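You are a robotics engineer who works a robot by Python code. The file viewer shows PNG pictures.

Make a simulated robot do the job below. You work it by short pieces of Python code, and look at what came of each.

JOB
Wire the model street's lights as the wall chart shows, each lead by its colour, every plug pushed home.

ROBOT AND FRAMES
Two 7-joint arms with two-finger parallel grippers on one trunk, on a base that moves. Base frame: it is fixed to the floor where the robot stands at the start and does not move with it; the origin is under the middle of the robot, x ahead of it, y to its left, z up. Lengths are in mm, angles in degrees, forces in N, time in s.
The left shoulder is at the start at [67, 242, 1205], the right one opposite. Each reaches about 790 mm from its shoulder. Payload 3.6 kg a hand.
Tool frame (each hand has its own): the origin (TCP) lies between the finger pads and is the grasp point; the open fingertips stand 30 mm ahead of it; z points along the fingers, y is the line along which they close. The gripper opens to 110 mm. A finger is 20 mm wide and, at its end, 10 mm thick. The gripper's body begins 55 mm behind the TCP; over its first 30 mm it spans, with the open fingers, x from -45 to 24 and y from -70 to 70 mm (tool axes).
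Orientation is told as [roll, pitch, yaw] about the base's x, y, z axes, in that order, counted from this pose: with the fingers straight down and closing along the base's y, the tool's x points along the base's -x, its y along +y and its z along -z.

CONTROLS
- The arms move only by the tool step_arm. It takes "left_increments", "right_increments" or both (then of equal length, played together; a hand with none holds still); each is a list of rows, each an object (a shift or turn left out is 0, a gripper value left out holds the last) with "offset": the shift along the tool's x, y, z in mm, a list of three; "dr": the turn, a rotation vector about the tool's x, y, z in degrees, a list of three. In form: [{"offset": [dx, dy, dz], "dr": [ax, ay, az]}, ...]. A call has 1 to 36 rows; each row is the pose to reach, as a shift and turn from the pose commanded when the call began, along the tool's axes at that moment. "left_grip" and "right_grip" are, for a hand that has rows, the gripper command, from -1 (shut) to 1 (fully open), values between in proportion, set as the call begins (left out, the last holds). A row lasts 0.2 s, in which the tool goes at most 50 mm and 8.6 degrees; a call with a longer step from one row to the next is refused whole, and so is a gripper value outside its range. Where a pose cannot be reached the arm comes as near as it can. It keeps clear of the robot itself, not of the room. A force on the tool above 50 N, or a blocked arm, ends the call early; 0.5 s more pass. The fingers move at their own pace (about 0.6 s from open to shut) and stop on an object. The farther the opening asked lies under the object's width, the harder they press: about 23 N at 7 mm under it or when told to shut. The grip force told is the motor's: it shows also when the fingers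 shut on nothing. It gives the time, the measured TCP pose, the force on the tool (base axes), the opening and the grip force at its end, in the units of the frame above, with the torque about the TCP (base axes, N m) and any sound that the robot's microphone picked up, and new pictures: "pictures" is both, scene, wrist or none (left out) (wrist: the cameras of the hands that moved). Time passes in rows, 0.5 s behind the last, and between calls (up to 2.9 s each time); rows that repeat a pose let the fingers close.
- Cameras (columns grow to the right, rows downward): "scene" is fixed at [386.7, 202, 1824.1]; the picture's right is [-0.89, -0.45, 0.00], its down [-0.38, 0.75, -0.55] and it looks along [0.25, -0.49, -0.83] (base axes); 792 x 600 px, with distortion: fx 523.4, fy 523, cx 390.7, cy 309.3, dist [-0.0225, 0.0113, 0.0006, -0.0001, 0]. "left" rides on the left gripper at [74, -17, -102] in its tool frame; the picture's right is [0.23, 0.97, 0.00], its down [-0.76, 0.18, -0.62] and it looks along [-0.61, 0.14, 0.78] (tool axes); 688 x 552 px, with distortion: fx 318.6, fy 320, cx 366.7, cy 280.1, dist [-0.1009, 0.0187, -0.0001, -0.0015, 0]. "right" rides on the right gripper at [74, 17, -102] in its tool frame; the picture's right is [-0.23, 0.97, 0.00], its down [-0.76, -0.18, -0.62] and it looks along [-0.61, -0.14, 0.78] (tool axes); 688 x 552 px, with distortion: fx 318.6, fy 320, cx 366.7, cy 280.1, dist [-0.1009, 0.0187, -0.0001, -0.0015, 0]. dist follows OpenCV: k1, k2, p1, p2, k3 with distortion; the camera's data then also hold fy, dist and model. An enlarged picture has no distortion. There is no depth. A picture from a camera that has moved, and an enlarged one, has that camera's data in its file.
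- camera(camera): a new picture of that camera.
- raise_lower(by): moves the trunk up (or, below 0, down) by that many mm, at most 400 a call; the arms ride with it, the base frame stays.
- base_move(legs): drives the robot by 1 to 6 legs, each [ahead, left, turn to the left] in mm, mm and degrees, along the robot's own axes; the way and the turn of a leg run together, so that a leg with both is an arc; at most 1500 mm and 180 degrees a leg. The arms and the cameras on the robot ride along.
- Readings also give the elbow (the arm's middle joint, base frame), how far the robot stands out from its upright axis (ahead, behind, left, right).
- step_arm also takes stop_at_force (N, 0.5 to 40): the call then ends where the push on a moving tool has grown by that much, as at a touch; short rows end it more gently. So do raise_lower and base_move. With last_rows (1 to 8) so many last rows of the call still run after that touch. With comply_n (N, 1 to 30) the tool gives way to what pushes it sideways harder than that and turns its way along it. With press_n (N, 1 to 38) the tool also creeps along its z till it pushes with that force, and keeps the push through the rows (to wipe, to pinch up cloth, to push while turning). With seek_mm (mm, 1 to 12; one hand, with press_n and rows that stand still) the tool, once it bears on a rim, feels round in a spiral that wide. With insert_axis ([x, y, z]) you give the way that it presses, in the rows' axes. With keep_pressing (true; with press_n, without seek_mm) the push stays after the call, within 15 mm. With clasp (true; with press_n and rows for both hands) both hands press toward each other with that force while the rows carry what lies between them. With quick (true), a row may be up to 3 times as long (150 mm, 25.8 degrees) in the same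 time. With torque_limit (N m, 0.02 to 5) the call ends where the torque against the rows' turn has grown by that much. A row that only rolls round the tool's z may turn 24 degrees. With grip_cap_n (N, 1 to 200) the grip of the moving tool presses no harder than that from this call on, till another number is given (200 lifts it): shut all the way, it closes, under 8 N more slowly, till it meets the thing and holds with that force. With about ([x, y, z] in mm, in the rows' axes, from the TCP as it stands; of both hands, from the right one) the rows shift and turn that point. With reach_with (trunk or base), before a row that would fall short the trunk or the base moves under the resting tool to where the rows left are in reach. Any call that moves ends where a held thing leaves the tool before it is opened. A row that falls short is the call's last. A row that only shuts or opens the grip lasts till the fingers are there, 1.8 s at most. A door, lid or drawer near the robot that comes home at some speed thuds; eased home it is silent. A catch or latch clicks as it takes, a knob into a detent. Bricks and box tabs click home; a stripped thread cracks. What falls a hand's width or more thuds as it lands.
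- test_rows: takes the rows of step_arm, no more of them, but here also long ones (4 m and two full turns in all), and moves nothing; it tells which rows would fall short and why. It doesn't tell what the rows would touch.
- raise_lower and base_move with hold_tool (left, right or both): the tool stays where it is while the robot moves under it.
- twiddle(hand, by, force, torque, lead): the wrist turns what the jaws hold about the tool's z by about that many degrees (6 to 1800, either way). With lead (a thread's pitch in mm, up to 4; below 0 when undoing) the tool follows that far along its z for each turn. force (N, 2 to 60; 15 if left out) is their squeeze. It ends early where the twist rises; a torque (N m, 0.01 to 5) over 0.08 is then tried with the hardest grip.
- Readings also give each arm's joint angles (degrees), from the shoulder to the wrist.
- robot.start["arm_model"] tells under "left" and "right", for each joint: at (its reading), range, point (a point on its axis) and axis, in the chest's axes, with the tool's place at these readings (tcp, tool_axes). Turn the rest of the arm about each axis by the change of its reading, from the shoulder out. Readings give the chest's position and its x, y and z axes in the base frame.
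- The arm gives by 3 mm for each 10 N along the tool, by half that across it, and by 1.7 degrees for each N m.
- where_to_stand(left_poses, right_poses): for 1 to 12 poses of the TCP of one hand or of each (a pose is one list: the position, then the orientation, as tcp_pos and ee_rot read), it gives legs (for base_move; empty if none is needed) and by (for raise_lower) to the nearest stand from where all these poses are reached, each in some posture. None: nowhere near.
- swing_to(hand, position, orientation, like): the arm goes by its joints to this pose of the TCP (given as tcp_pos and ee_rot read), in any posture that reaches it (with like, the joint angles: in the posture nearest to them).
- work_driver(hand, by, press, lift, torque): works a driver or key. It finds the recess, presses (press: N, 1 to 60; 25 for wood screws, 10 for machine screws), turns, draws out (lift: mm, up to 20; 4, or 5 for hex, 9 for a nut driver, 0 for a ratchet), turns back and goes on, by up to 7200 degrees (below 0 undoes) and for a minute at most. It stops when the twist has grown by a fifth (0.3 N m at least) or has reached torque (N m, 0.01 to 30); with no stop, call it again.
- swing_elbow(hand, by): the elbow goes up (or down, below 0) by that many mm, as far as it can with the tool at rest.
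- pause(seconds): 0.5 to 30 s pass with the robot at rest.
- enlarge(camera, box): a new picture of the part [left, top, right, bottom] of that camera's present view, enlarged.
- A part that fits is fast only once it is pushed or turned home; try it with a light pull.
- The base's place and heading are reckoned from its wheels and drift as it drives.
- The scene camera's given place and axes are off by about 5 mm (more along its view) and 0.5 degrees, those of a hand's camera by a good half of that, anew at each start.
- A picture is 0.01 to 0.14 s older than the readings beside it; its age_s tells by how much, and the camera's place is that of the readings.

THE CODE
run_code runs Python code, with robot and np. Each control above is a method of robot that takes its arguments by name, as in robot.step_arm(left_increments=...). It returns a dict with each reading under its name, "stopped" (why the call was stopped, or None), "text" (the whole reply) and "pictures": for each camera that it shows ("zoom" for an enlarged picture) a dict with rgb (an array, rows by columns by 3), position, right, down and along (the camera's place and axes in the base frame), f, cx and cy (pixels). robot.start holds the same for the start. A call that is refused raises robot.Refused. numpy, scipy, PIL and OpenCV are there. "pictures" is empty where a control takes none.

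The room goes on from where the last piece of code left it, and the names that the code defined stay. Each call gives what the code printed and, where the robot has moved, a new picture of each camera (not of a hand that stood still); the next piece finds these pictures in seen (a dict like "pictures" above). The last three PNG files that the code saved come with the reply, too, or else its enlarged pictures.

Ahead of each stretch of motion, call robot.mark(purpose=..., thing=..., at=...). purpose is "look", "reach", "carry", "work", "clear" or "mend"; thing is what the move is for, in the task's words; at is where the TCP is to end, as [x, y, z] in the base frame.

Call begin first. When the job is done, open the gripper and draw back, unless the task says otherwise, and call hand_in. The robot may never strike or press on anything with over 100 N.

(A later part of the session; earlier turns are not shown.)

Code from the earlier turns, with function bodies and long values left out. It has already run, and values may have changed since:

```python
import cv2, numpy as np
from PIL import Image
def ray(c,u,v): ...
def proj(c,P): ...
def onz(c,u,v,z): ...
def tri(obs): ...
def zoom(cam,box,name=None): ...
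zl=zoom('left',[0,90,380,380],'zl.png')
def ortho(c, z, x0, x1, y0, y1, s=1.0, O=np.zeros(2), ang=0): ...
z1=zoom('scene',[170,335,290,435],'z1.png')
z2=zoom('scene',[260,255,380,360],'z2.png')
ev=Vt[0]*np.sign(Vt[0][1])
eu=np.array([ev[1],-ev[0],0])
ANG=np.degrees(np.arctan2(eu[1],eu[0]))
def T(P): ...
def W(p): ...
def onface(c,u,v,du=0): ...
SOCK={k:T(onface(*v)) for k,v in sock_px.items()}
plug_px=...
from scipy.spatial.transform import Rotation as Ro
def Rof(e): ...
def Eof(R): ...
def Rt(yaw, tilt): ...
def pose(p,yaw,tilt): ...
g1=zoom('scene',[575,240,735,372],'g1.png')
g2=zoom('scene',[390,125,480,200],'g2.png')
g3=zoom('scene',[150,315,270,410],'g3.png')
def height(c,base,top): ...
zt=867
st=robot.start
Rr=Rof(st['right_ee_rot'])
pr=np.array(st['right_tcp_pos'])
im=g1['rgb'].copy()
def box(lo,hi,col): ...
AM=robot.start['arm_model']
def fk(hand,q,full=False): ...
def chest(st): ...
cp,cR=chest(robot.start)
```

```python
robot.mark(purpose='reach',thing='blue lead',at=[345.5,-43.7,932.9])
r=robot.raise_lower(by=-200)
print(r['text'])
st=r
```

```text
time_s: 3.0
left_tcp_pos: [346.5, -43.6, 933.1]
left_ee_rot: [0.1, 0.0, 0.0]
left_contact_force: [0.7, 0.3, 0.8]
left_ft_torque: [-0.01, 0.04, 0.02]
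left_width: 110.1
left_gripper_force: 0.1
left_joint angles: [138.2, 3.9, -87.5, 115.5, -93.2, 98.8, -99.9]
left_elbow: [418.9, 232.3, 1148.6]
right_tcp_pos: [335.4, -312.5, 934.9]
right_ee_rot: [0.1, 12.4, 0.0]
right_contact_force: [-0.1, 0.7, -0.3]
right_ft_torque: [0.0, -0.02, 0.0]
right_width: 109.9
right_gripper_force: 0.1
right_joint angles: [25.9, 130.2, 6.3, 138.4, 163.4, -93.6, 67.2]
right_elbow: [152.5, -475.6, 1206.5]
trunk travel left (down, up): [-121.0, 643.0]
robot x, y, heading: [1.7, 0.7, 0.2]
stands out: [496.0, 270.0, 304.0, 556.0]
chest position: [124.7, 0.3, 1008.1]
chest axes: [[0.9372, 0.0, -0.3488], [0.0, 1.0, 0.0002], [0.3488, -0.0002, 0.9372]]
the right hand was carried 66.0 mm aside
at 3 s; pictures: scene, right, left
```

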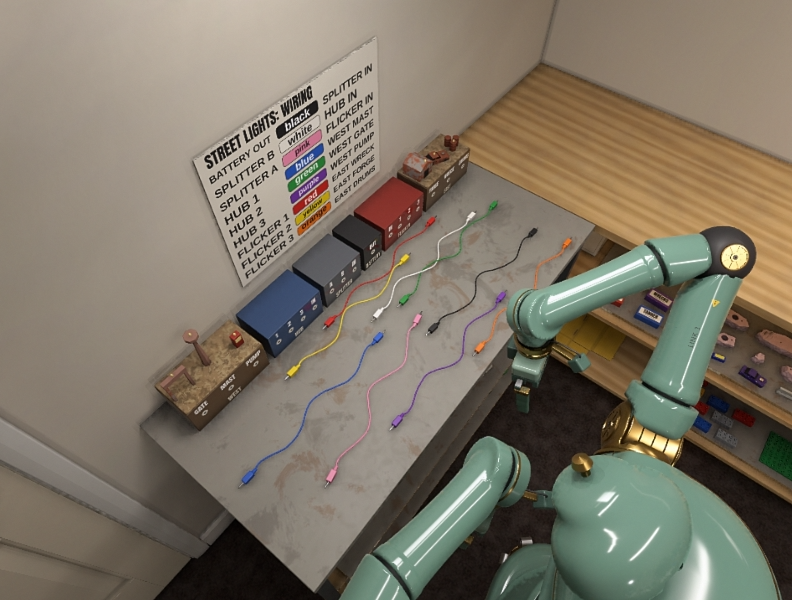

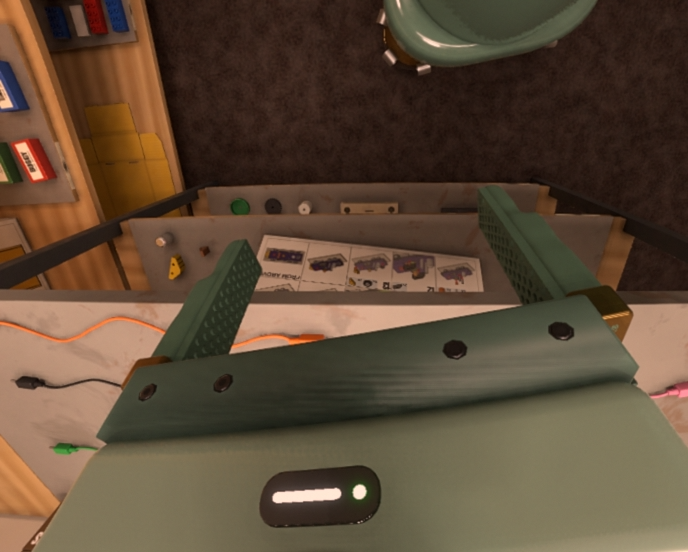

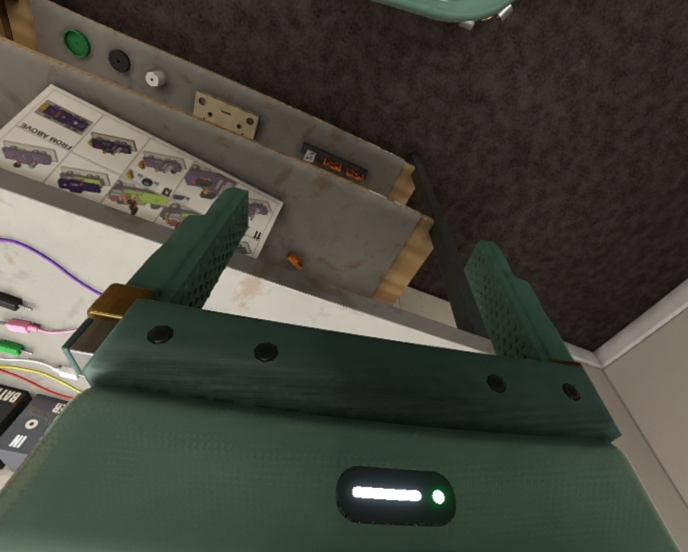

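```python
from scipy.optimize import least_squares
def ik(hand,P,R,q0,wreg=0.02,qref=None):
    lo,hi=np.array(AM[hand]['range']).T
    qref=np.array(q0,float) if qref is None else np.array(qref,float)
    q=np.clip(np.array(q0,float),lo+1,hi-1)
    for it in range(80):
        p,r,pts,axs=fk(hand,q,True)
        e=np.r_[P-p,200*Ro.from_matrix(R@r.T).as_rotvec()]
        J=np.vstack([np.cross(axs,p-pts).T,200*axs.T])*np.pi/180
        Jp=J.T@np.linalg.inv(J@J.T+0.05*np.eye(6))
        dq=Jp@e
        if np.abs(e).max()<0.02: break
        s=min(1,15/np.abs(dq).max());q=np.clip(q+s*dq,lo,hi)
    return q,np.abs(e).max()
for q4 in (2,30,60,90,120,144):
    P,R,pts,axs=fk('left',[0,0,0,q4,0,0,0],True);print(q4,np.linalg.norm(pts[5]-pts[1]))
# poses as seen from a candidate stand, mapped onto the present stand
def from_stand(p,yaw,tilt,ur,vr):
    return [p[0]-ur+1.7,p[1]-vr+0.7,p[2]]+[float(x) for x in Eof(Rof([0,-tilt,yaw]))]
PL={k:T(onz(*v,786)) for k,v in plug_px.items()}
def chk(hand,p,yaw,tilt,ur,vr):
    t=np.radians(tilt);y=np.radians(yaw)
    tcp=np.array([p[0]-25*np.sin(t)*np.cos(y),p[1]-25*np.sin(t)*np.sin(y),p[2]+25*np.cos(t)])
    r=robot.where_to_stand(**{hand+'_poses':[[float(x) for x in from_stand(tcp,yaw,tilt,ur,vr)]]})
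    return r['text'].replace('\n',' ')
for ur,vr in [(-660,130)]:
    for k in ['blue','green','purple','white']:
        print(k,'L',chk('left',PL[k+'L'],90,10,ur,vr),'| R',chk('right',PL[k+'R'],-90,10,ur,vr))
    for h,s in [('left','GATE'),('left','HIN'),('right','H1'),('right','H2')]: print(s,chk(h,SOCK[s]-[13,0,0],0,10,ur,vr))
for ur,vr in [(-660,-170)]:
    for k in ['red','yellow','orange','pink','black']:
        print(k,'L',chk('left',PL[k+'L'],90,10,ur,vr),'| R',chk('right',PL[k+'R'],-90,10,ur,vr))
    for h,s in [('left','F3'),('right','BAT')]: print(s,chk(h,SOCK[s]-[13,0,0],0,10,ur,vr))
```

```text
2 600.8286046417885
30 594.5948736760142
60 548.8363536977179
90 465.76409625427823
120 351.100772254247
144 241.95617084959164
blue L legs: [] by: 0.0 | R legs: [] by: 0.0
green L legs: [[75.0, -75.0, 0.0]] by: 0.0 | R legs: [] by: 0.0
purple L legs: [] by: 0.0 | R legs: [] by: 100.0
white L legs: [[75.0, -75.0, 0.0]] by: 0.0 | R legs: [] by: 0.0
GATE legs: [] by: 0.0
HIN legs: [[75.0, 0.0, 0.0]] by: 0.0
H1 legs: [[75.0, 75.0, 0.0]] by: 0.0
H2 legs: [[75.0, 75.0, 0.0]] by: 0.0
red L legs: [] by: 0.0 | R legs: [] by: -100.0
yellow L legs: [] by: 0.0 | R legs: [[0.0, 0.0, 15.0]] by: 0.0
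orange L legs: [] by: 100.0 | R legs: [] by: 200.0
pink L legs: [] by: 0.0 | R legs: [[0.0, 75.0, 0.0]] by: 0.0
black L legs: [] by: 0.0 | R legs: [] by: 0.0
F3 legs: [[75.0, -75.0, 0.0]] by: 0.0
BAT legs: [[75.0, 75.0, 0.0]] by: 0.0
at 3 s; pictures: scene
```

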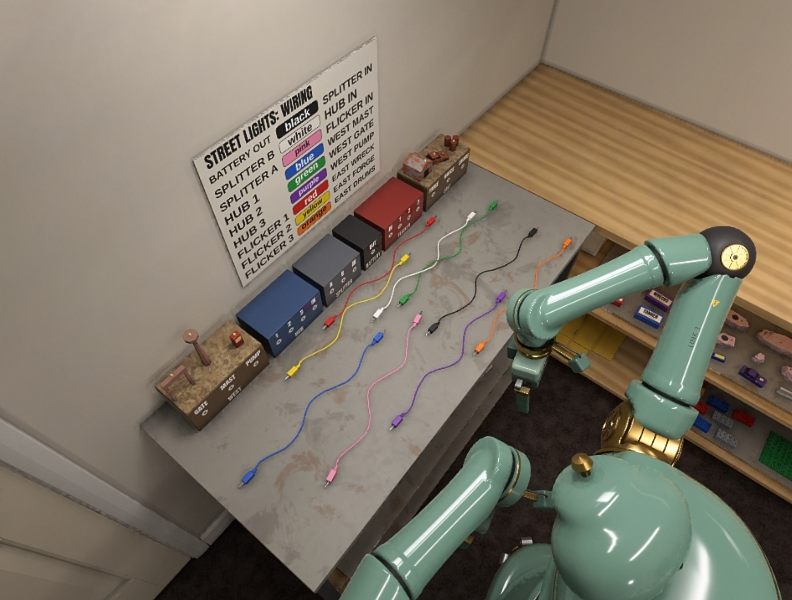

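```python
rng=np.random.default_rng(0)
cp,cR=chest(st)
def target(p,yaw,tilt,ur,vr):
    t=np.radians(tilt);y=np.radians(yaw)
    tcp=np.array([p[0]-25*np.sin(t)*np.cos(y),p[1]-25*np.sin(t)*np.sin(y),p[2]+25*np.cos(t)])
    P=np.array([tcp[0]-ur+1.7,tcp[1]-vr+.7,tcp[2]]);R=Rof([0,-tilt,yaw])
    return cR.T@(P-cp),cR.T@R
def sols(hand,P,R,n=40):
    lo,hi=np.array(AM[hand]['range']).T;out=[]
    for i in range(n):
        q,e=ik(hand,P,R,rng.uniform(lo,hi))
        if e<0.1:
            el=cp+cR@fk(hand,q,True)[2][3]
            out.append((min((q-lo).min(),(hi-q).min()),q,el))
    return sorted(out,key=lambda x:-x[0])
for h,p,yaw in [('left',SOCK['HIN']-[13,0,0],0),('left',SOCK['MAST']-[13,0,0],0),('left',PL['blueL'],90),('left',PL['greenL'],90),('right',SOCK['H1']-[13,0,0],0),('right',PL['blueR'],-90),('right',PL['greenR'],-90)]:
    s=sols(h,*target(p,yaw,10,-660,130));print(h,p,len(s))
    for m_,q,el in s[:6]: print('   ',round(m_),q.round(),el.round())
```

```text
left [-13.  125.2 823.5] 6
    24 [ 117.    5.  -94.   68. -123.  102. -148.] [ 454.  239. 1036.]
    24 [ 131.    1. -119.   68.  135.  -81.   84.] [ 440.  220. 1100.]
    16 [ 109.    4.  -80.   68. -142.  115. -156.] [456. 237. 997.]
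    9 [ 141.   -7. -138.   68.  -63.   68. -146.] [ 418.  184. 1140.]
    0 [  84.  -12.  -33.   68.   96. -164.  115.] [424. 161. 889.]
    0 [ 100.    2.  -66.   68. -164.  128. -167.] [453. 225. 958.]
left [-13.  381.4 822.7] 19
    47 [ 107.   43.  -80.   89.  117. -111.   81.] [390. 435. 994.]
    45 [ 117.   44.  -93.   89.  119. -101.   77.] [ 388.  436. 1027.]
    20 [ 139.   37. -127.   89.  128.  -77.   65.] [ 383.  413. 1110.]
    19 [ 139.   37. -128.   89.  128.  -76.   64.] [ 383.  412. 1111.]
    14 [ 142.   35. -133.   89.  -89.   72. -158.] [ 382.  403. 1125.]
    11 [ 127.   42. -108.   89. -112.   91. -161.] [ 386.  431. 1063.]
left [-151.   485.6  786. ] 16
    25 [ 108.   66.  -88.  114. -139.  121.  -84.] [298. 515. 996.]
    22 [ -44.  117.   58.  114. -122.  102.  -73.] [ 300.  508. 1059.]
    18 [  99.   65.  -76.  114. -146.  128.  -88.] [298. 514. 976.]
    16 [  96.   65.  -73.  114. -148.  130.  -90.] [298. 513. 971.]
    14 [  94.   65.  -70.  114. -150.  131.  -91.] [298. 512. 966.]
    6 [  73.   58.  -44.  114.  138. -158. -158.] [300. 497. 909.]
left [-133.1  -40.5  786. ] 0
right [-13.  241.1 823.4] 6
    4 [ 116.  -19.  -94.   37.  122. -103.   88.] [ 427. -111. 1027.]
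    4 [ 111.  -19.  -82.   37. -139.  109. -159.] [ 428. -110. 1011.]
    3 [ 109.  -20.  -74.   37. -149.  113. -162.] [ 427. -108. 1001.]
    3 [ 107.  -20.  -70.   37. -155.  115. -164.] [ 426. -107.  995.]
    2 [ 106.  -21.  -66.   37. -161.  117. -166.] [ 425. -105.  990.]
    2 [ 123.  -21. -114.   37.  140.  -93.   83.] [ 420. -105. 1054.]
right [-151.2   80.1  786. ] 8
    35 [ 128.   12. -111.   99. -105.   96.  -37.] [ 442. -279. 1087.]
    27 [ 113.   15.  -93.   99.  131. -120. -145.] [ 451. -295. 1011.]
    5 [  99.   14.  -77.   99. -159.  145.  -65.] [ 447. -289.  945.]
    1 [  97.   14.  -76.   99. -163.  148.  -68.] [ 446. -288.  939.]
    0 [ 152.   -5. -140.   99.  152.  -62.  172.] [ 390. -194. 1188.]
    0 [ 152.   -5. -140.   99.  152.  -62.  172.] [ 390. -194. 1188.]
right [-133.4 -441.   786. ] 22
    36 [-25. 111.  29.  85. 123. -89. 124.] [ 248. -528. 1070.]
    35 [-23. 112.  26.  85. 123. -88. 123.] [ 250. -527. 1075.]
    31 [ 131.   76. -116.   85. -127.  103. -115.] [ 240. -538. 1024.]
    29 [ 112.   77.  -92.   85. -135.  110. -118.] [ 239. -539. 1002.]
    28 [  63.   69.  -26.   85.  112. -136.  142.] [ 248. -527.  927.]
    28 [ 109.   77.  -88.   85. -136.  111. -119.] [ 239. -539.  999.]
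at 3 s; pictures: none, as the robot has not moved
```

```python
def bestB(hand,P,R):
    lo,hi=np.array(AM[hand]['range']).T;out=[]
    for q1,q3 in [(95,-65),(105,-80),(115,-92),(125,-105),(132,-115),(140,-128),(146,-138)]:
      for q7 in (-140,):
        q,e=ik(hand,P,R,[q1,30,q3,80,-115,95,q7])
        if e<0.1 and q[5]>0:
            out.append((min((q-lo).min(),(hi-q).min()),q,cp+cR@fk(hand,q,True)[2][3]))
    return max(out,key=lambda x:x[0]) if out else None
plan=[('blue',-680,230,230,'MAST','H1'),('purple',-680,230,230,'PUMP','H3'),('green',-680,-30,220,'GATE','H2'),('white',-680,30,30,'HIN','SB'),('red',-680,-210,-210,'F1','WRECK'),('yellow',-680,-210,-210,'F2','FORGE'),('orange',-680,-50,-230,'F3','DRUMS'),('pink',-680,-50,-50,'SA','FIN'),('black',-680,-50,-50,'SIN','BAT')]
for col,ur,vp,vi,sl,sr in plan:
    print(col)
    for h,p,yaw,vr in [('left',PL[col+'L'],90,vp),('left',SOCK[sl]-[13,0,0],0,vi),('right',PL[col+'R'],-90,vp),('right',SOCK[sr]-[13,0,0],0,vi)]:
        b=bestB(h,*target(p,yaw,10,ur,vr))
        print('  ',h,yaw,None if b is None else (round(b[0]),b[1].round(),b[2].round()),chk(h,p,yaw,10,ur,vr))
```

```text
blue
   left 90 (33, array([ 121.,   48., -105.,  111., -126.,  110.,  -64.]), array([ 369.,  456., 1038.])) legs: [] by: 0.0
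   left 0 (19, array([ 131.,   24., -118.,   80.,  -99.,   82., -153.]), array([ 424.,  345., 1095.])) legs: [] by: -100.0
   right -90 (38, array([ 122.,   30., -105.,  106., -120.,  107.,  -50.]), array([ 422., -375., 1050.])) legs: [] by: 0.0
   right 0 (22, array([ 123.,   -0., -106.,   59., -107.,   93., -150.]), array([ 449., -212., 1061.])) legs: [[75.0, 0.0, 0.0]] by: 0.0
purple
   left 90 (25, array([ 112.,    2.,  -92.,  114., -127.,  120.,  -18.]), array([ 456.,  223., 1007.])) legs: [] by: 0.0
   left 0 (23, array([ 129.,   14., -115.,   74.,  -99.,   84., -149.]), array([ 440.,  291., 1090.])) legs: [[75.0, 0.0, 0.0]] by: 0.0
   right -90 (6, array([ 163.,  101., -139.,  138., -150.,  133., -100.]), array([ 136., -551.,  955.])) legs: [] by: 0.0
   right 0 (23, array([ 129.,   12., -115.,   72.,  -99.,   84., -149.]), array([ 442., -278., 1088.])) legs: [[75.0, 0.0, 0.0]] by: 0.0
green
   left 90 (26, array([ 110.,    3.,  -90.,   80., -137.,  124.,  -57.]), array([456., 227., 997.])) legs: [] by: -100.0
   left 0 (12, array([ 134.,   34., -122.,   83.,  -98.,   80., -160.]), array([ 400.,  395., 1096.])) legs: [] by: -100.0
   right -90 (36, array([ 126.,   65., -111.,  101., -127.,  106.,  -88.]), array([ 297., -512., 1035.])) legs: [] by: 0.0
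   right 0 (24, array([ 127.,    4., -113.,   65.,  -99.,   86., -148.]), array([ 446., -234., 1081.])) legs: [[75.0, 0.0, 0.0]] by: 0.0
white
   left 90 (26, array([ 110.,    3.,  -90.,   75., -136.,  123.,  -61.]), array([ 456.,  227., 1000.])) legs: [] by: -100.0
   left 0 (23, array([ 130.,   16., -116.,   75.,  -99.,   84., -149.]), array([ 437.,  303., 1092.])) legs: [] by: -100.0
   right -90 (37, array([ 125.,   60., -110.,   96., -125.,  106.,  -88.]), array([ 321., -497., 1037.])) legs: [] by: 0.0
   right 0 (24, array([ 127.,    1., -113.,   62.,  -98.,   87., -148.]), array([ 446., -222., 1079.])) legs: [[75.0, 0.0, 0.0]] by: 0.0
red
   left 90 (40, array([ 120.,   41., -107.,   77., -122.,  105.,  -88.]), array([ 394.,  426., 1037.])) legs: [] by: -100.0
   left 0 (24, array([ 127.,    4., -113.,   64.,  -99.,   86., -148.]), array([ 446.,  235., 1081.])) legs: [[75.0, 0.0, 0.0]] by: 0.0
   right -90 (31, array([ 114.,    8.,  -97.,   63., -128.,  115.,  -74.]), array([ 456., -256., 1016.])) legs: [[75.0, 0.0, 0.0]] by: 0.0
   right 0 (15, array([ 133.,   30., -120.,   82.,  -98.,   81., -157.]), array([ 410., -376., 1096.])) legs: [] by: -100.0
yellow
   left 90 (36, array([ 123.,   55., -111.,   72., -121.,  102., -106.]), array([ 341.,  483., 1034.])) legs: [[75.0, 0.0, 0.0]] by: 0.0
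   left 0 (21, array([ 121.,   -2., -103.,   57., -111.,   95., -151.]), array([ 450.,  204., 1052.])) legs: [[0.0, 0.0, -15.0]] by: 0.0
   right -90 (2, array([ 111.,  -21.,  -93.,   31., -134.,  119.,  -79.]), array([ 423., -101., 1003.])) legs: [[150.0, 0.0, 0.0]] by: 0.0
   right 0 (21, array([ 131.,   21., -117.,   78.,  -99.,   83., -151.]), array([ 430., -328., 1094.])) legs: [] by: -100.0
orange
   left 90 (19, array([ 102.,    4.,  -85.,  125., -141.,  137.,  -20.]), array([453., 232., 956.])) legs: [] by: 0.0
   left 0 (18, array([ 118.,   -5.,  -98.,   52., -117.,   99., -153.]), array([ 449.,  185., 1040.])) legs: [[75.0, -75.0, 0.0]] by: 0.0
   right -90 None legs: [] by: 100.0
   right 0 (9, array([ 134.,   36., -123.,   83.,  -97.,   80., -163.]), array([ 394., -404., 1096.])) legs: [] by: -100.0
pink
   left 90 (13, array([ 106.,   92.,  -86.,  131., -138.,  118.,  -91.]), array([ 164.,  555., 1002.])) legs: [] by: 0.0
   left 0 (22, array([ 130.,   19., -117.,   77.,  -99.,   83., -150.]), array([ 433.,  319., 1093.])) legs: [] by: -100.0
   right -90 (23, array([ 111.,    0.,  -92.,   89., -131.,  122.,  -43.]), array([ 455., -214., 1005.])) legs: [] by: 0.0
   right 0 (22, array([ 130.,   17., -116.,   76.,  -99.,   83., -150.]), array([ 435., -309., 1093.])) legs: [] by: -100.0
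black
   left 90 (34, array([ 114.,   13.,  -95.,  110., -126.,  117.,  -32.]), array([ 453.,  283., 1021.])) legs: [] by: 0.0
   left 0 (24, array([ 128.,    7., -114.,   68.,  -99.,   86., -148.]), array([ 445.,  252., 1084.])) legs: [[75.0, 0.0, 0.0]] by: 0.0
   right -90 (9, array([ 151.,   79., -135.,  135., -129.,  109.,  -72.]), array([ 217., -543., 1038.])) legs: [] by: 0.0
   right 0 (24, array([ 128.,    7., -114.,   67.,  -99.,   86., -148.]), array([ 445., -250., 1084.])) legs: [[75.0, 0.0, 0.0]] by: 0.0
at 3 s; pictures: scene
```

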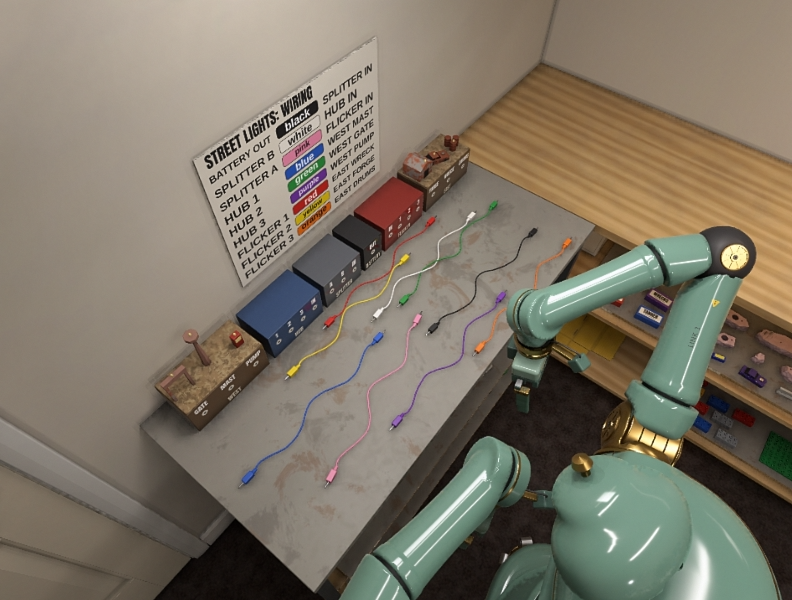

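```python
from scipy.spatial.transform import Slerp
from math import comb
def cur(h): return np.array(st[h+'_tcp_pos'],float),Rof(st[h+'_ee_rot'])
def bez(Cs,s):
    n=len(Cs)-1;s=np.asarray(s)[:,None]
    return sum(comb(n,i)*s**i*(1-s)**(n-i)*np.array(c,float) for i,c in enumerate(Cs))
def dense(h,ctrl,R1=None,r0=0.,r1=1.,N=400):
    P0,Ra=cur(h);R1=Ra if R1 is None else R1
    s=np.linspace(0,1,N);P=bez([P0]+list(ctrl),s)
    k=np.clip((s-r0)/(r1-r0),0,1);k=0.5*k+0.5*k*k*(3-2*k)
    rv=Ro.from_matrix(Ra.T@R1).as_rotvec()
    return P,np.degrees(k[:,None]*rv)
def make_rows(paths,vmax=40,wmax=7.5,nmin=2):
    # paths: {hand:(P,rv)} on a common parameter; eased timing within the row limits
    c=np.max([np.maximum(np.linalg.norm(np.diff(P,axis=0),axis=1)/vmax,np.linalg.norm(np.diff(rv,axis=0),axis=1)/wmax) for P,rv in paths.values()],axis=0)+1e-7
    C=np.r_[0,np.cumsum(c)];n=max(nmin,int(np.ceil(C[-1]+1.6)))
    w=np.ones(n)
    if n>=5: w[0]=.45;w[1]=.85;w[-1]=.3;w[-2]=.7
    elif n>=2: w[0]=.7;w[-1]=.5
    idx=np.interp(np.cumsum(w)/w.sum()*C[-1],C,np.arange(len(C)))
    out={}
    for h,(P,rv) in paths.items():
        P0,Ra=cur(h);ar=np.arange(len(P))
        Pi=np.stack([np.interp(idx,ar,P[:,j]) for j in range(3)],1);ri=np.stack([np.interp(idx,ar,rv[:,j]) for j in range(3)],1)
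        out[h+'_increments']=[{'offset':[float(x) for x in Ra.T@(p-P0)],'dr':[float(x) for x in r_]} for p,r_ in zip(Pi,ri)]
    return out
def G(w): return float(np.clip(-1+2*w/110,-1,1))
LOG=[]
def show(r):
    print('t',r['time_s'],'stopped:',r['stopped'])
    for h in('left','right'):
        print(h[0],T(r[h+'_tcp_pos']),np.array(r[h+'_ee_rot'])-[0,0,ANG],'F',np.array([np.dot(r[h+'_contact_force'],eu),np.dot(r[h+'_contact_force'],ev),r[h+'_contact_force'][2]]),'w',r[h+'_width'],'g',r[h+'_gripper_force'],'q',np.round(r[h+'_joint angles']))
    known=('time_s','left_','right_','trunk travel','robot x','stands out','chest ')
    ex=[l for l in r['text'].split('\n') if not l.startswith(known)]
    if ex: print(' | '.join(ex))
def step(**kw):
    global st
    st=robot.step_arm(**kw);LOG.append(st);show(st);return st
print([onz(seen['right'],*p,z) for p in [(405,72),(470,66),(385,35)] for z in (60,250)])
UR,VR=-668,230
def rel(p): # pose relative to the robot as it stands, for a table point seen from the coming stand
    x,y,hd=st['robot x, y, heading'];a=np.radians(hd)
    return np.array([x+np.cos(a)*(p[0]-UR)-np.sin(a)*(p[1]-VR),y+np.sin(a)*(p[0]-UR)+np.cos(a)*(p[1]-VR),p[2]])
TILT=10
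pl=rel(PL['blueL']+[0,-5,110]);Rl=Rof([0,-TILT,90.2])
rows=make_rows({'left':dense('left',[pl],Rl)})
print(len(rows['left_increments']),robot.test_rows(**rows)['text'])
```

```text
[array([ 165.9, -210.9,   60. ]), array([ 188.7, -227.3,  250. ]), array([186.6, -37. ,  60. ]), array([205.5, -86.7, 250. ]), array([  67.9, -245.6,   60. ]), array([ 109.6, -255.3,  250. ])]
14 every row is in reach
at 3 s; pictures: scene
```

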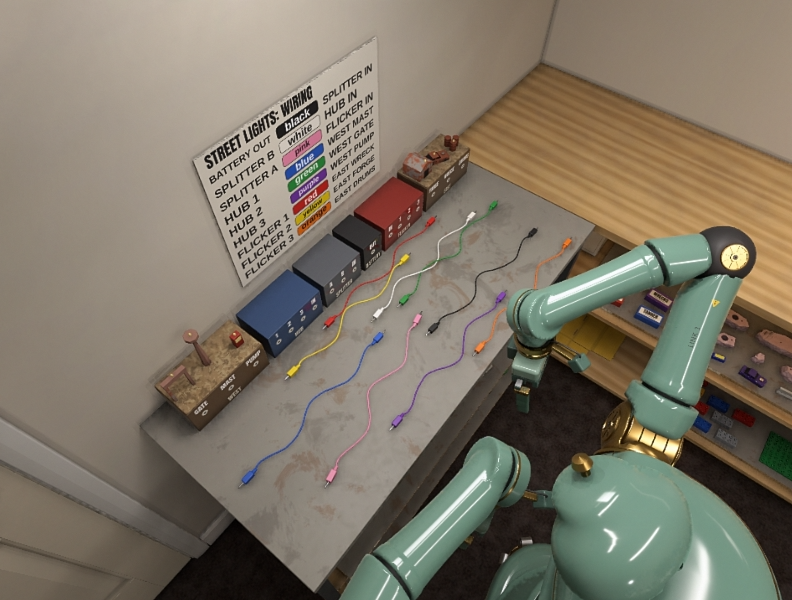

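```python
robot.mark(purpose='reach',thing='blue lead, left plug',at=[float(x) for x in pl])
step(**rows,left_grip=G(30))
cp,cR=chest(st)
pr=rel(PL['blueR']+[0,5,125]);Rr=Rof([0,-TILT,-89.8])
b=bestB('right',cR.T@(pr-cp),cR.T@Rr);print(b)
q0=np.array(st['right_joint angles'])
for s in np.linspace(0,1,9):
    P,R,pts,_=fk('right',q0+(b[1]-q0)*s,True);print(cp+cR@P,cp+cR@pts[3])
```

```text
t 6.8 stopped: None
l [-433.1  614.3  895.5] [  0.1 -10.1 101.7] F [-0.5 -0.   1.6] w 29.9 g 0.0 q [ 142.   47. -114.  113. -112.  111.  -66.]
r [-496.2   24.4  934.5] [ 0.1 12.4 11.6] F [-0.6 -0.2  0.1] w 109.9 g 0.1 q [ 26. 130.   6. 138. 163. -94.  67.]
left joints allow a turn about the tool's z of: [110.0, -270.0]
(np.float64(38.42032661852011), array([ 130.7,   31.1,  -97.2,  105.6, -117.2,  121.7,  -59.1]), array([ 409. , -377.2, 1095.9]))
[ 333.2 -312.1  933.9] [ 152.6 -477.2 1207.1]
[ 450.4 -343.5  945.1] [ 125.3 -518.5 1145.9]
[ 540.8 -357.8 1001.5] [ 128.  -544.3 1078.5]
[ 578.6 -327.8 1069.6] [ 160.1 -553.3 1019.4]
[ 561.  -248.1 1108.5] [ 214.5 -545.4  981. ]
[ 507.4 -150.7 1086. ] [ 279.3 -521.5  970.8]
[ 461.6  -89.7 1004.9] [ 341.1 -483.6  990.4]
[467.3 -95.6 922.4] [ 387.3 -434.5 1035.2]
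[ 519.  -142.4  911. ] [ 409.  -377.2 1095.9]
at 7 s; pictures: scene, left
```

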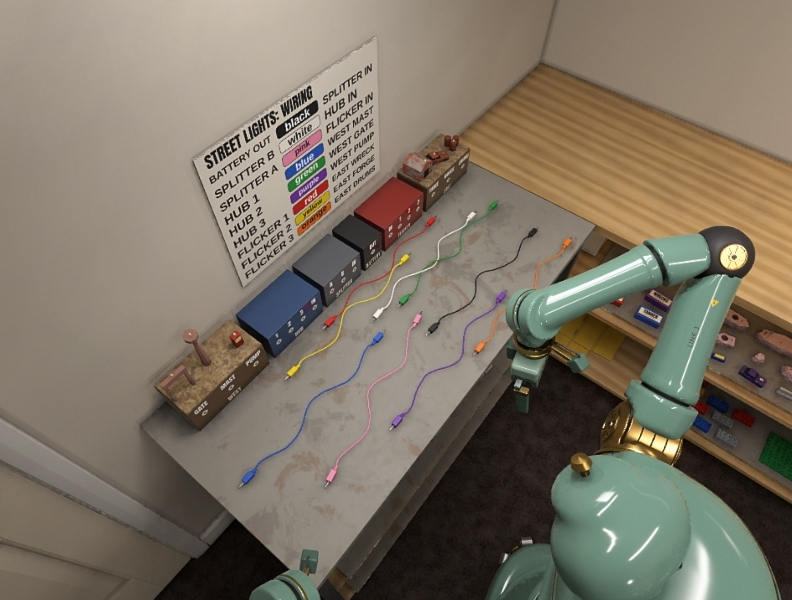

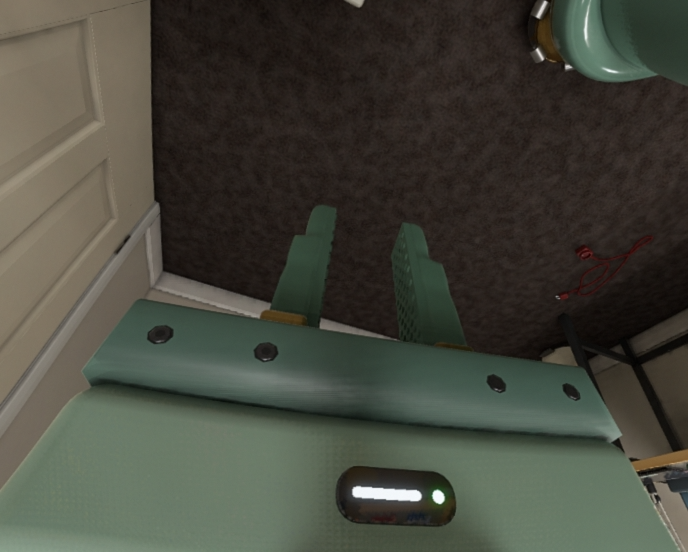

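```python
robot.mark(purpose='reach',thing='blue lead, right plug',at=[float(x) for x in pr])
st=robot.swing_to(hand='right',position=[float(x) for x in pr],orientation=[float(x) for x in Eof(Rr)],like=[float(x) for x in b[1]]);show(st)
def leg_to(u,v,head=None):
    x,y,hd=st['robot x, y, heading'];head=ANG if head is None else head
    d=W([u,v,0])[:2]-[x,y];th=np.radians(head-hd);a=np.radians(hd)+th/2
    k=1 if abs(th)<1e-4 else (th/2)/np.sin(th/2)
    return [float(k*(np.cos(a)*d[0]+np.sin(a)*d[1])),float(k*(-np.sin(a)*d[0]+np.cos(a)*d[1])),float(head-hd)]
print(leg_to(UR,VR))
if st['stopped'] is None:
    robot.mark(purpose='reach',thing='blue lead',at=[float(x) for x in W(PL['blueL']+[0,-5,110])])
    st=robot.base_move(legs=[leg_to(UR,VR)]);show(st);print(st['robot x, y, heading'],T(st['robot x, y, heading']))
```

```text
t 13.2 stopped: None
l [-433.4  614.6  895.7] [  0.1 -10.1 101.7] F [-0.3 -0.2  0.5] w 29.9 g 0.1 q [ 142.   48. -114.  113. -112.  112.  -66.]
r [-350.8  228.3  910.4] [  0.  -10.2 -78.1] F [0.9 0.1 0.1] w 109.9 g 0.0 q [ 132.   31.  -99.  106. -115.  120.  -58.]
[213.98769149172384, -56.03728059217429, -11.83473791359153]
t 17.4 stopped: None
l [-153.7  477.3  895.6] [  0.1 -10.1  89.6] F [ 0.2  0.  -0.9] w 29.9 g 0.0 q [ 142.   47. -114.  113. -112.  112.  -66.]
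r [-154.1   82.6  909.8] [  0.  -10.  -90.2] F [ 0.4 -0.1  0.8] w 109.9 g 0.0 q [ 132.   31.  -99.  106. -115.  120.  -58.]
[205.3, -77.4, -12.3] [-671.2  228.2  -12.3]
at 17 s; pictures: scene, right, left
```

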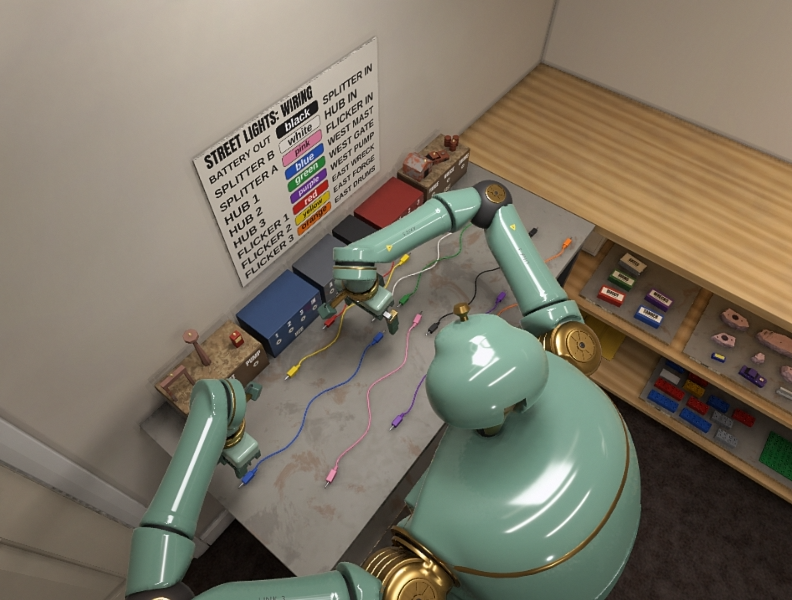

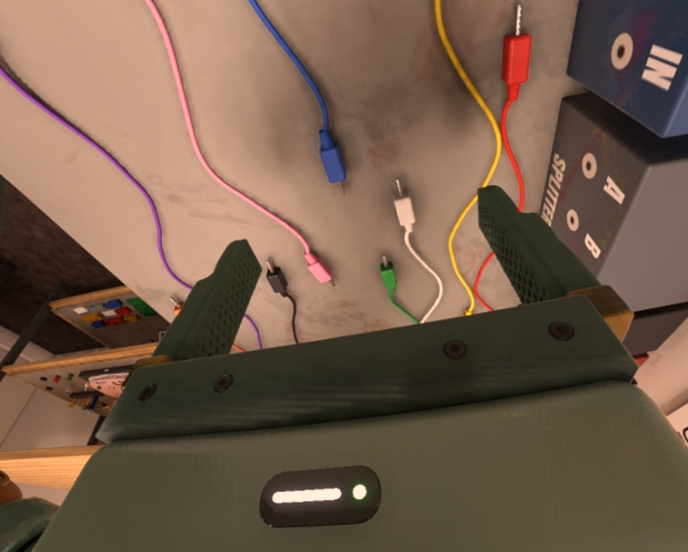

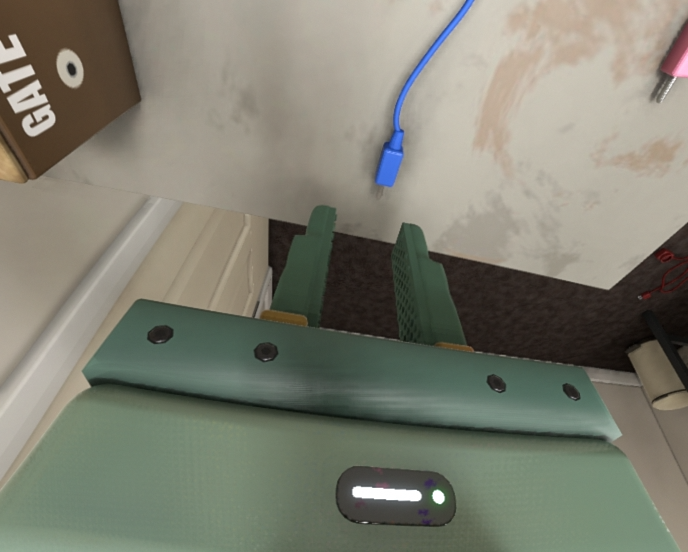

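```python
PICS={}
def snap(cam,box,name):
    c=zoom(cam,box,name+'.png');c=dict(c)
    if cam!='scene': c['tcp']=cur(cam);c['w']=st[cam+'_width']
    c['cam']=cam;PICS[name]=c;return c
def keep(cam,name):
    c=dict(robot.camera(camera=cam)['pictures'][cam])
    if cam!='scene': c['tcp']=cur(cam);c['w']=st[cam+'_width']
    c['cam']=cam;PICS[name]=c;return c
keep('left','L1');keep('right','R1')
a=snap('left',[290,120,460,260],'l1a')
b=snap('right',[270,110,430,240],'r1a')
c_=snap('right',[480,0,688,260],'r1b')
for h,c in(('left',a),('right',b)):
    P,R=c['tcp'];print(h,R.T@(c['position']-P),np.round(R.T@c['right'],4).tolist(),np.round(R.T@c['along'],4).tolist(),c['f'],c['cx'],c['cy'],c['rgb'].shape)
```

```text
left [  73.   -19.8 -101.2] [0.2262, 0.9741, 0.0002] [-0.6074, 0.1409, 0.7818] 1203.5 310.1 623.5 (548, 688, 3)
right [  72.7   19.3 -104.5] [-0.2285, 0.9736, 0.0003] [-0.6071, -0.1428, 0.7817] 1285.4 413.5 709.1 (548, 688, 3)
at 17 s; pictures: l1a.png, r1a.png, r1b.png
```

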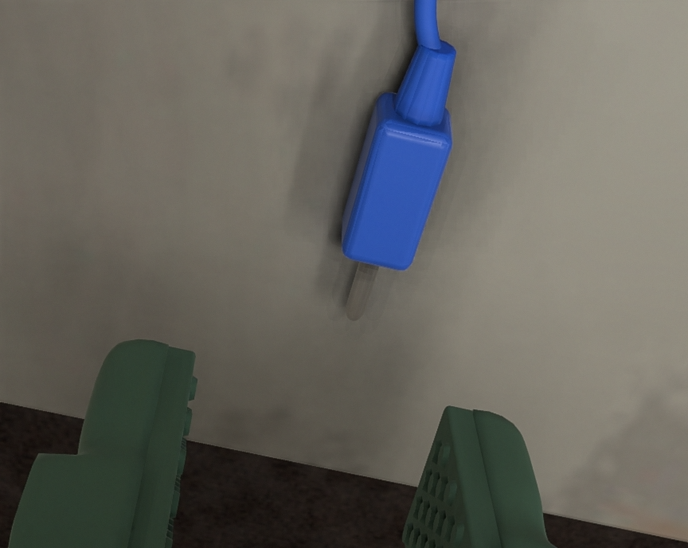

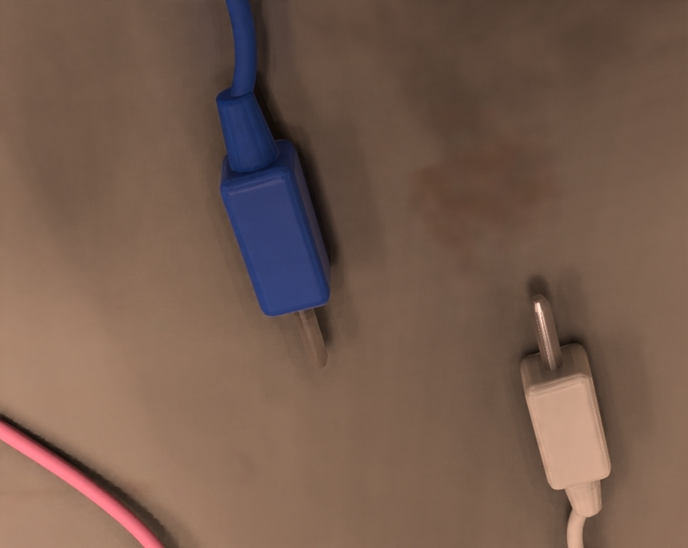

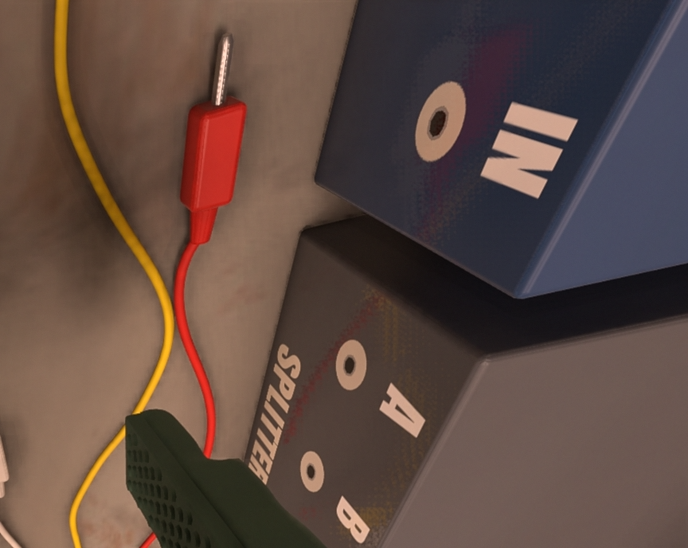

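```python
a2=snap('left',[130,290,600,420],'l1b')
b2=snap('right',[130,290,600,420],'r1c')
b3=snap('right',[200,160,540,300],'r1d')
```

```text
at 17 s; pictures: l1b.png, r1c.png, r1d.png
```

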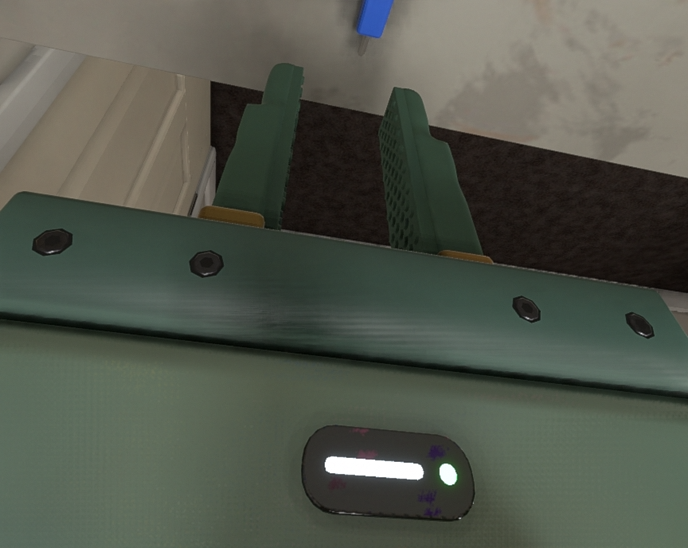

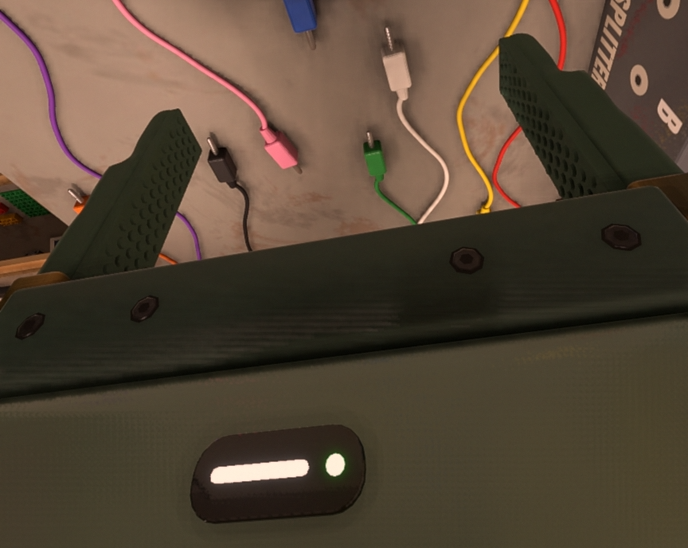

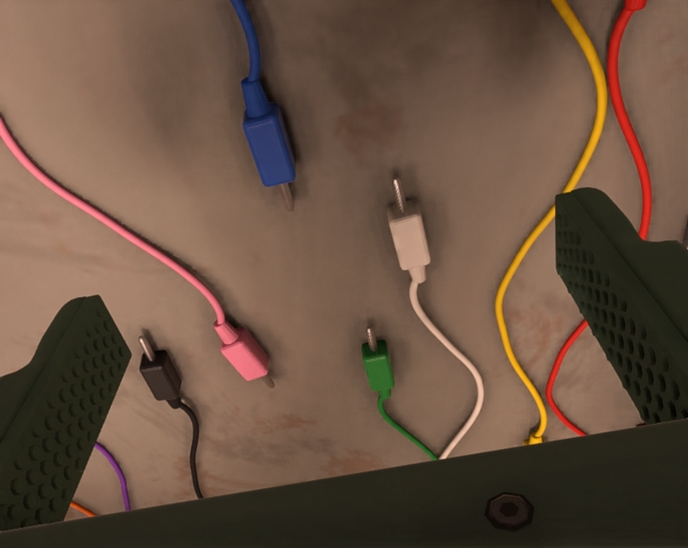

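```python
def toolcam(c,P,R):
    d=dict(c);d['position']=R.T@(np.array(c['position'])-P)
    for k in('right','down','along'): d[k]=R.T@np.array(c[k])
    return d
GIV={h:toolcam(PICS[n],*PICS[n]['tcp']) for h,n in(('left','L1'),('right','R1'))}
def camT(c,h,x):
    d=dict(c);g=GIV[h];M=Ro.from_rotvec(np.radians(x[3:6])).as_matrix()
    d['position']=g['position']+x[:3]
    for k in('right','down','along'): d[k]=M@g[k]
    return d
l1a,l1b,r1c,r1d=PICS['l1a'],PICS['l1b'],PICS['r1c'],PICS['r1d']
# feature: (hand, pic, name, side, width, u, v)
FO=[('left',l1b,'s2',-1,0,52.5,242),('left',l1b,'s1',-1,0,206.5,263.5),('left',l1b,'s1',1,0,526.5,309),('left',l1b,'s2',1,0,640,325),('left',l1b,'led',1,0,448,474),
('right',r1c,'s2',-1,0,30.5,326),('right',r1c,'s1',-1,0,144.5,309),('right',r1c,'s1',1,0,466.5,259.5),('right',r1c,'s2',1,0,621,237),('right',r1c,'led',1,0,335,464.5),
('left',l1a,'n',-1,29.9,194,351),('left',l1a,'n',1,29.9,446,406),('left',l1a,'f',1,29.9,421,469),('left',zl,'n',-1,110.1,473,212),('left',zl,'f',-1,110.1,475,268),
('right',r1d,'n',-1,109.9,99,296),('right',r1d,'f',-1,109.9,131,356),('right',r1d,'n',1,109.9,556,196),('right',r1d,'f',1,109.9,557,269)]
def feat(p,n,s,w):
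    xs,y1,y2,zs,lx,ly,lz,xp,dy=p
    return {'s1':[xs,s*y1,zs],'s2':[xs,s*y2,zs],'led':[lx,ly,lz],'n':[xp,s*(w/2+dy),30],'f':[-xp,s*(w/2+dy),30]}[n]
def fres(x):
    X={'left':x[:6],'right':x[6:12]};r=[]
    for h,c,n,s,w,u,v in FO:
        wt={'n':2.5,'f':6}.get(n,1.)
        r+=list((proj(camT(c,h,X[h]),feat(x[12:],n,s,w))[0]-[u,v])/wt)
    return np.array(r)
def prior(x): return np.r_[x[:3]/3,x[3:6]/.3,x[6:9]/3,x[9:12]/.3,(x[19]-9)/1.,x[20]/.7]
x0=np.r_[np.zeros(12),22,25,50,-60,22,10,-90,9,0]
s_=least_squares(lambda x:np.r_[fres(x),prior(x)],x0);XF=s_.x
np.set_printoptions(precision=2);print(XF[:6],XF[6:12],XF[12:]);print(fres(XF).reshape(-1,2).T)
print(np.sqrt(np.diag(np.linalg.inv(s_.jac.T@s_.jac))));np.set_printoptions(precision=1)
```

```text
[ 0.61  2.73 -2.1  -0.08 -0.23  0.02] [-0.89  0.11  1.03 -0.33  0.19  0.09] [ 20.44  25.14  45.79 -63.8   21.66   6.55 -87.67   6.99   0.8 ]
[[-0.03 -0.09  0.16 -0.1  -0.02 -0.01 -0.05 -0.07  0.05 -0.01  0.56  0.13
  -1.02  0.07 -0.25  0.57 -1.03  0.2   0.05]
 [-0.02  0.15 -0.28 -0.35  0.16 -0.03 -0.22  0.73 -0.08 -0.15  0.01 -0.87
   4.61 -0.21 -1.96  0.48 -2.39  0.64 -2.75]]
[0.81 0.52 1.09 0.14 0.23 0.19 0.79 0.5  1.07 0.14 0.24 0.17 0.93 0.42
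 0.75 1.   1.14 0.18 1.   0.33 0.26]
at 17 s; pictures: none, as the robot has not moved
```

```python
from scipy.spatial import ConvexHull
from scipy import ndimage as ndi
CAL={'left':XF[:6].copy(),'right':XF[6:12].copy()}
def fix(c,cal=None):
    if c['cam']=='scene': return c
    t=camT(c,c['cam'],(CAL if cal is None else cal)[c['cam']]);P,R=c['tcp'];d=dict(c)
    d['position']=P+R@t['position']
    for k in('right','down','along'): d[k]=R@t[k]
    return d
HUE={'red':0,'orange':20,'yellow':50,'green':130,'blue':222,'purple':275,'pink':340}
def mask_of(c,col):
    im=cv2.GaussianBlur(c['rgb'].astype(np.float32),(0,0),0.8)
    gain=np.array([1/1.25,1,1.12]) if c['cam']=='right' else np.array([1,1,1.08])
    im=(im*gain).astype(np.float32);hsv=cv2.cvtColor(im/255,cv2.COLOR_RGB2HSV)
    if col in HUE:
        dh=np.abs((hsv[...,0]-HUE[col]+180)%360-180)
        return (dh<(22 if col not in('red','orange') else 13))&(hsv[...,1]>{'pink':.22,'green':.5}.get(col,.45))&(hsv[...,2]>.08)
DIM=np.array([12.5,7.,6.,1.5])
_sp=Ro.random(60,random_state=1).apply([0,0,1]);_sp=np.vstack([_sp,-_sp,np.eye(3),-np.eye(3)])
_cs=np.array([[i,j,k] for i in(-1,1) for j in(-1,1) for k in(-1,1)],float)
def body_pts(dim): return (_cs[:,None]*(dim[:3]-dim[3])+dim[3]*_sp[None]).reshape(-1,3)
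def rev(x0,r0,x1,r1):
    a=np.linspace(0,2*np.pi,24,endpoint=False)
    return np.vstack([np.c_[np.full(24,x),r*np.cos(a),r*np.sin(a)] for x,r in((x0,r0),(x1,r1))])
PIN=15.5
def hull(c,P): uv=proj(c,P);return uv[ConvexHull(uv).vertices]
def Rplug(yaw,pitch=0,roll=0): return Ro.from_euler('xyz',[roll,-pitch,yaw],degrees=True).as_matrix()
def outline(c,p,R,dim=None):
    dim=DIM if dim is None else dim
    return [hull(c,p+Q@R.T) for Q in(body_pts(dim),rev(-dim[0],4.3,-dim[0]-10,2.9),np.vstack([rev(dim[0],2,dim[0]+PIN-2,2),[[dim[0]+PIN,0,0]]]))]
def sdist(H,Q):
    A=H;Bv=np.roll(H,-1,0)-H;L=np.linalg.norm(Bv,axis=1);ok=L>1e-6;A=A[ok];n=np.c_[Bv[ok,1],-Bv[ok,0]]/L[ok,None]
    return ((Q[:,None]-A[None])*n[None]).sum(-1).max(1)
def contour(m,near,pad=3):
    m=ndi.binary_opening(ndi.binary_fill_holes(m),iterations=1);lab,n=ndi.label(m)
    dt=ndi.distance_transform_edt(m);yy,xx=np.mgrid[:m.shape[0],:m.shape[1]]
    k=np.unravel_index(np.argmax(dt*np.exp(-((xx-near[0])**2+(yy-near[1])**2)/2/200**2)),m.shape)
    m=lab==lab[k];core=ndi.binary_opening(m,structure=cv2.getStructuringElement(cv2.MORPH_ELLIPSE,(int(dt[k]*1.4)|1,)*2))
    cs=max(cv2.findContours(m.astype(np.uint8),cv2.RETR_EXTERNAL,cv2.CHAIN_APPROX_NONE)[0],key=len)[:,0].astype(float)
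    return cs,np.array(ndi.center_of_mass(core))[::-1]
def draw(c,p,R,name=None,dim=None,im=None):
    im=c['rgb'].copy() if im is None else im
    for H in outline(c,p,R,dim): cv2.polylines(im,[np.round(H*16).astype(np.int32)],True,(0,255,255),1,cv2.LINE_AA,4)
    if name: Image.fromarray(im).save(name)
    return im
def plug_res(c,cs,p,R,dim=None):
    Hb,Ht,_=outline(c,p,R,dim);return np.minimum(sdist(Hb,cs),sdist(Ht,cs))+0.5
def select(c,cs,p,R,tol=25):
    Hb,Ht,_=outline(c,p,R);db=sdist(Hb,cs);dt=sdist(Ht,cs);return cs[(np.abs(db)<tol)&(dt>6)][::3]
out=[]
for nm,yaw in(('l1a',90),('r1a',-90)):
    c=fix(PICS[nm]);cs,cen_=contour(mask_of(c,'blue'),(344,200))
    p=onz(c,*cen_,786);x=np.r_[p[:2],ANG+yaw,DIM[:3]]
    for it in range(3):
        q=select(c,cs,np.r_[x[:2],786],Rplug(x[2]))
        x=least_squares(lambda x:np.r_[plug_res(c,q,np.r_[x[:2],786],Rplug(x[2]),np.r_[x[3:],1.5]),(x[5]-6)*5],x,loss='soft_l1').x
    print(T(np.r_[x[:2],786]),x[2]-ANG,x[3:]*2);out.append(draw(c,np.r_[x[:2],786],Rplug(x[2]),dim=np.r_[x[3:],1.5]))
Image.fromarray(np.hstack(out)).save('fit.png')
for k,uv in(('HIN',(438,122)),('SA',(350,364)),('SB',(311,471))): print(k,T(onface(fix(PICS['r1b']),*uv)),SOCK[k])
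print(T(onface(fix(PICS['L1']),71,69)),SOCK['GATE'])
```

```text
[-168.   490.6  786. ] 89.39179234250304 [26.7 12.2 12. ]
[-174.4   66.2  786. ] -91.14172733016898 [27.9 12.3  8.6]
HIN [ -0.  107.1 812.4] [ -0.  125.2 823.5]
SA [ -0.   36.6 810.5] [ -0.   66.3 823.5]
SB [  0.  -12.9 809.2] [ -0.   25.5 823.1]
[ -0.  453.5 823.8] [  0.  452.6 822.6]
at 17 s; pictures: fit.png
```

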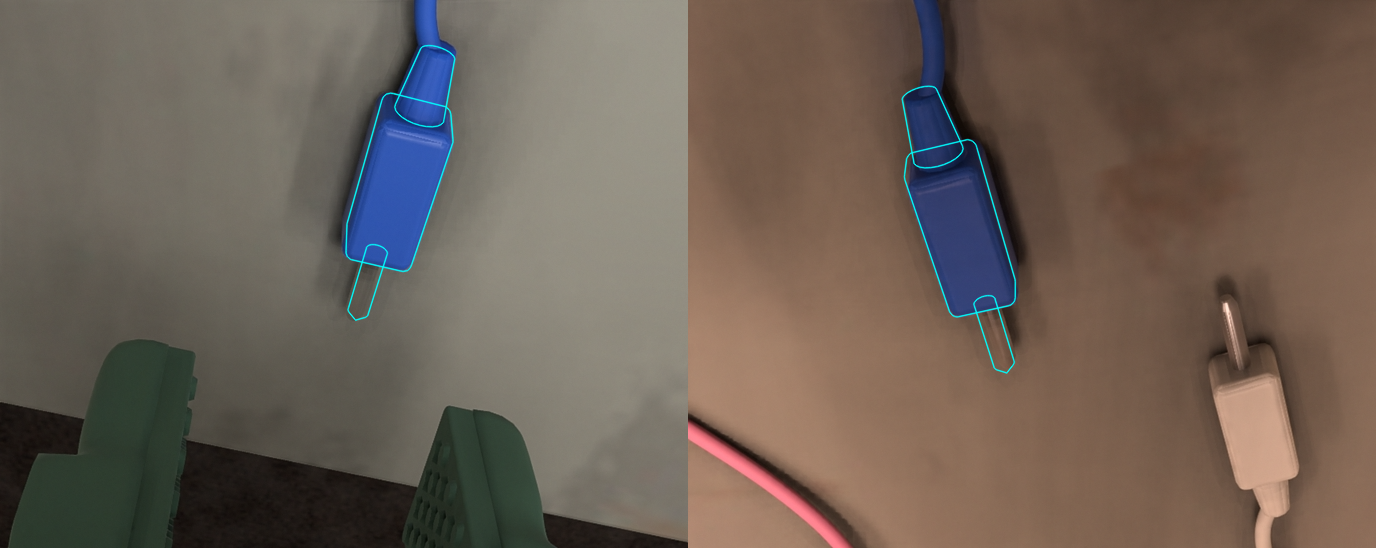

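```python
snap('left',[0,0,220,200],'l1c');snap('left',[480,0,688,320],'l1d')
print(st['chest position'],st['chest axes'],st['left_tcp_pos'],st['right_tcp_pos'])
```

```text
[330.2, -102.9, 1007.5] [[0.9153, -0.1966, -0.3516], [0.2099, 0.9777, -0.0003], [0.3438, -0.0736, 0.9362]] [762.4, 62.3, 895.6] [682.4, -324.3, 909.8]
at 17 s; pictures: l1c.png, l1d.png
```

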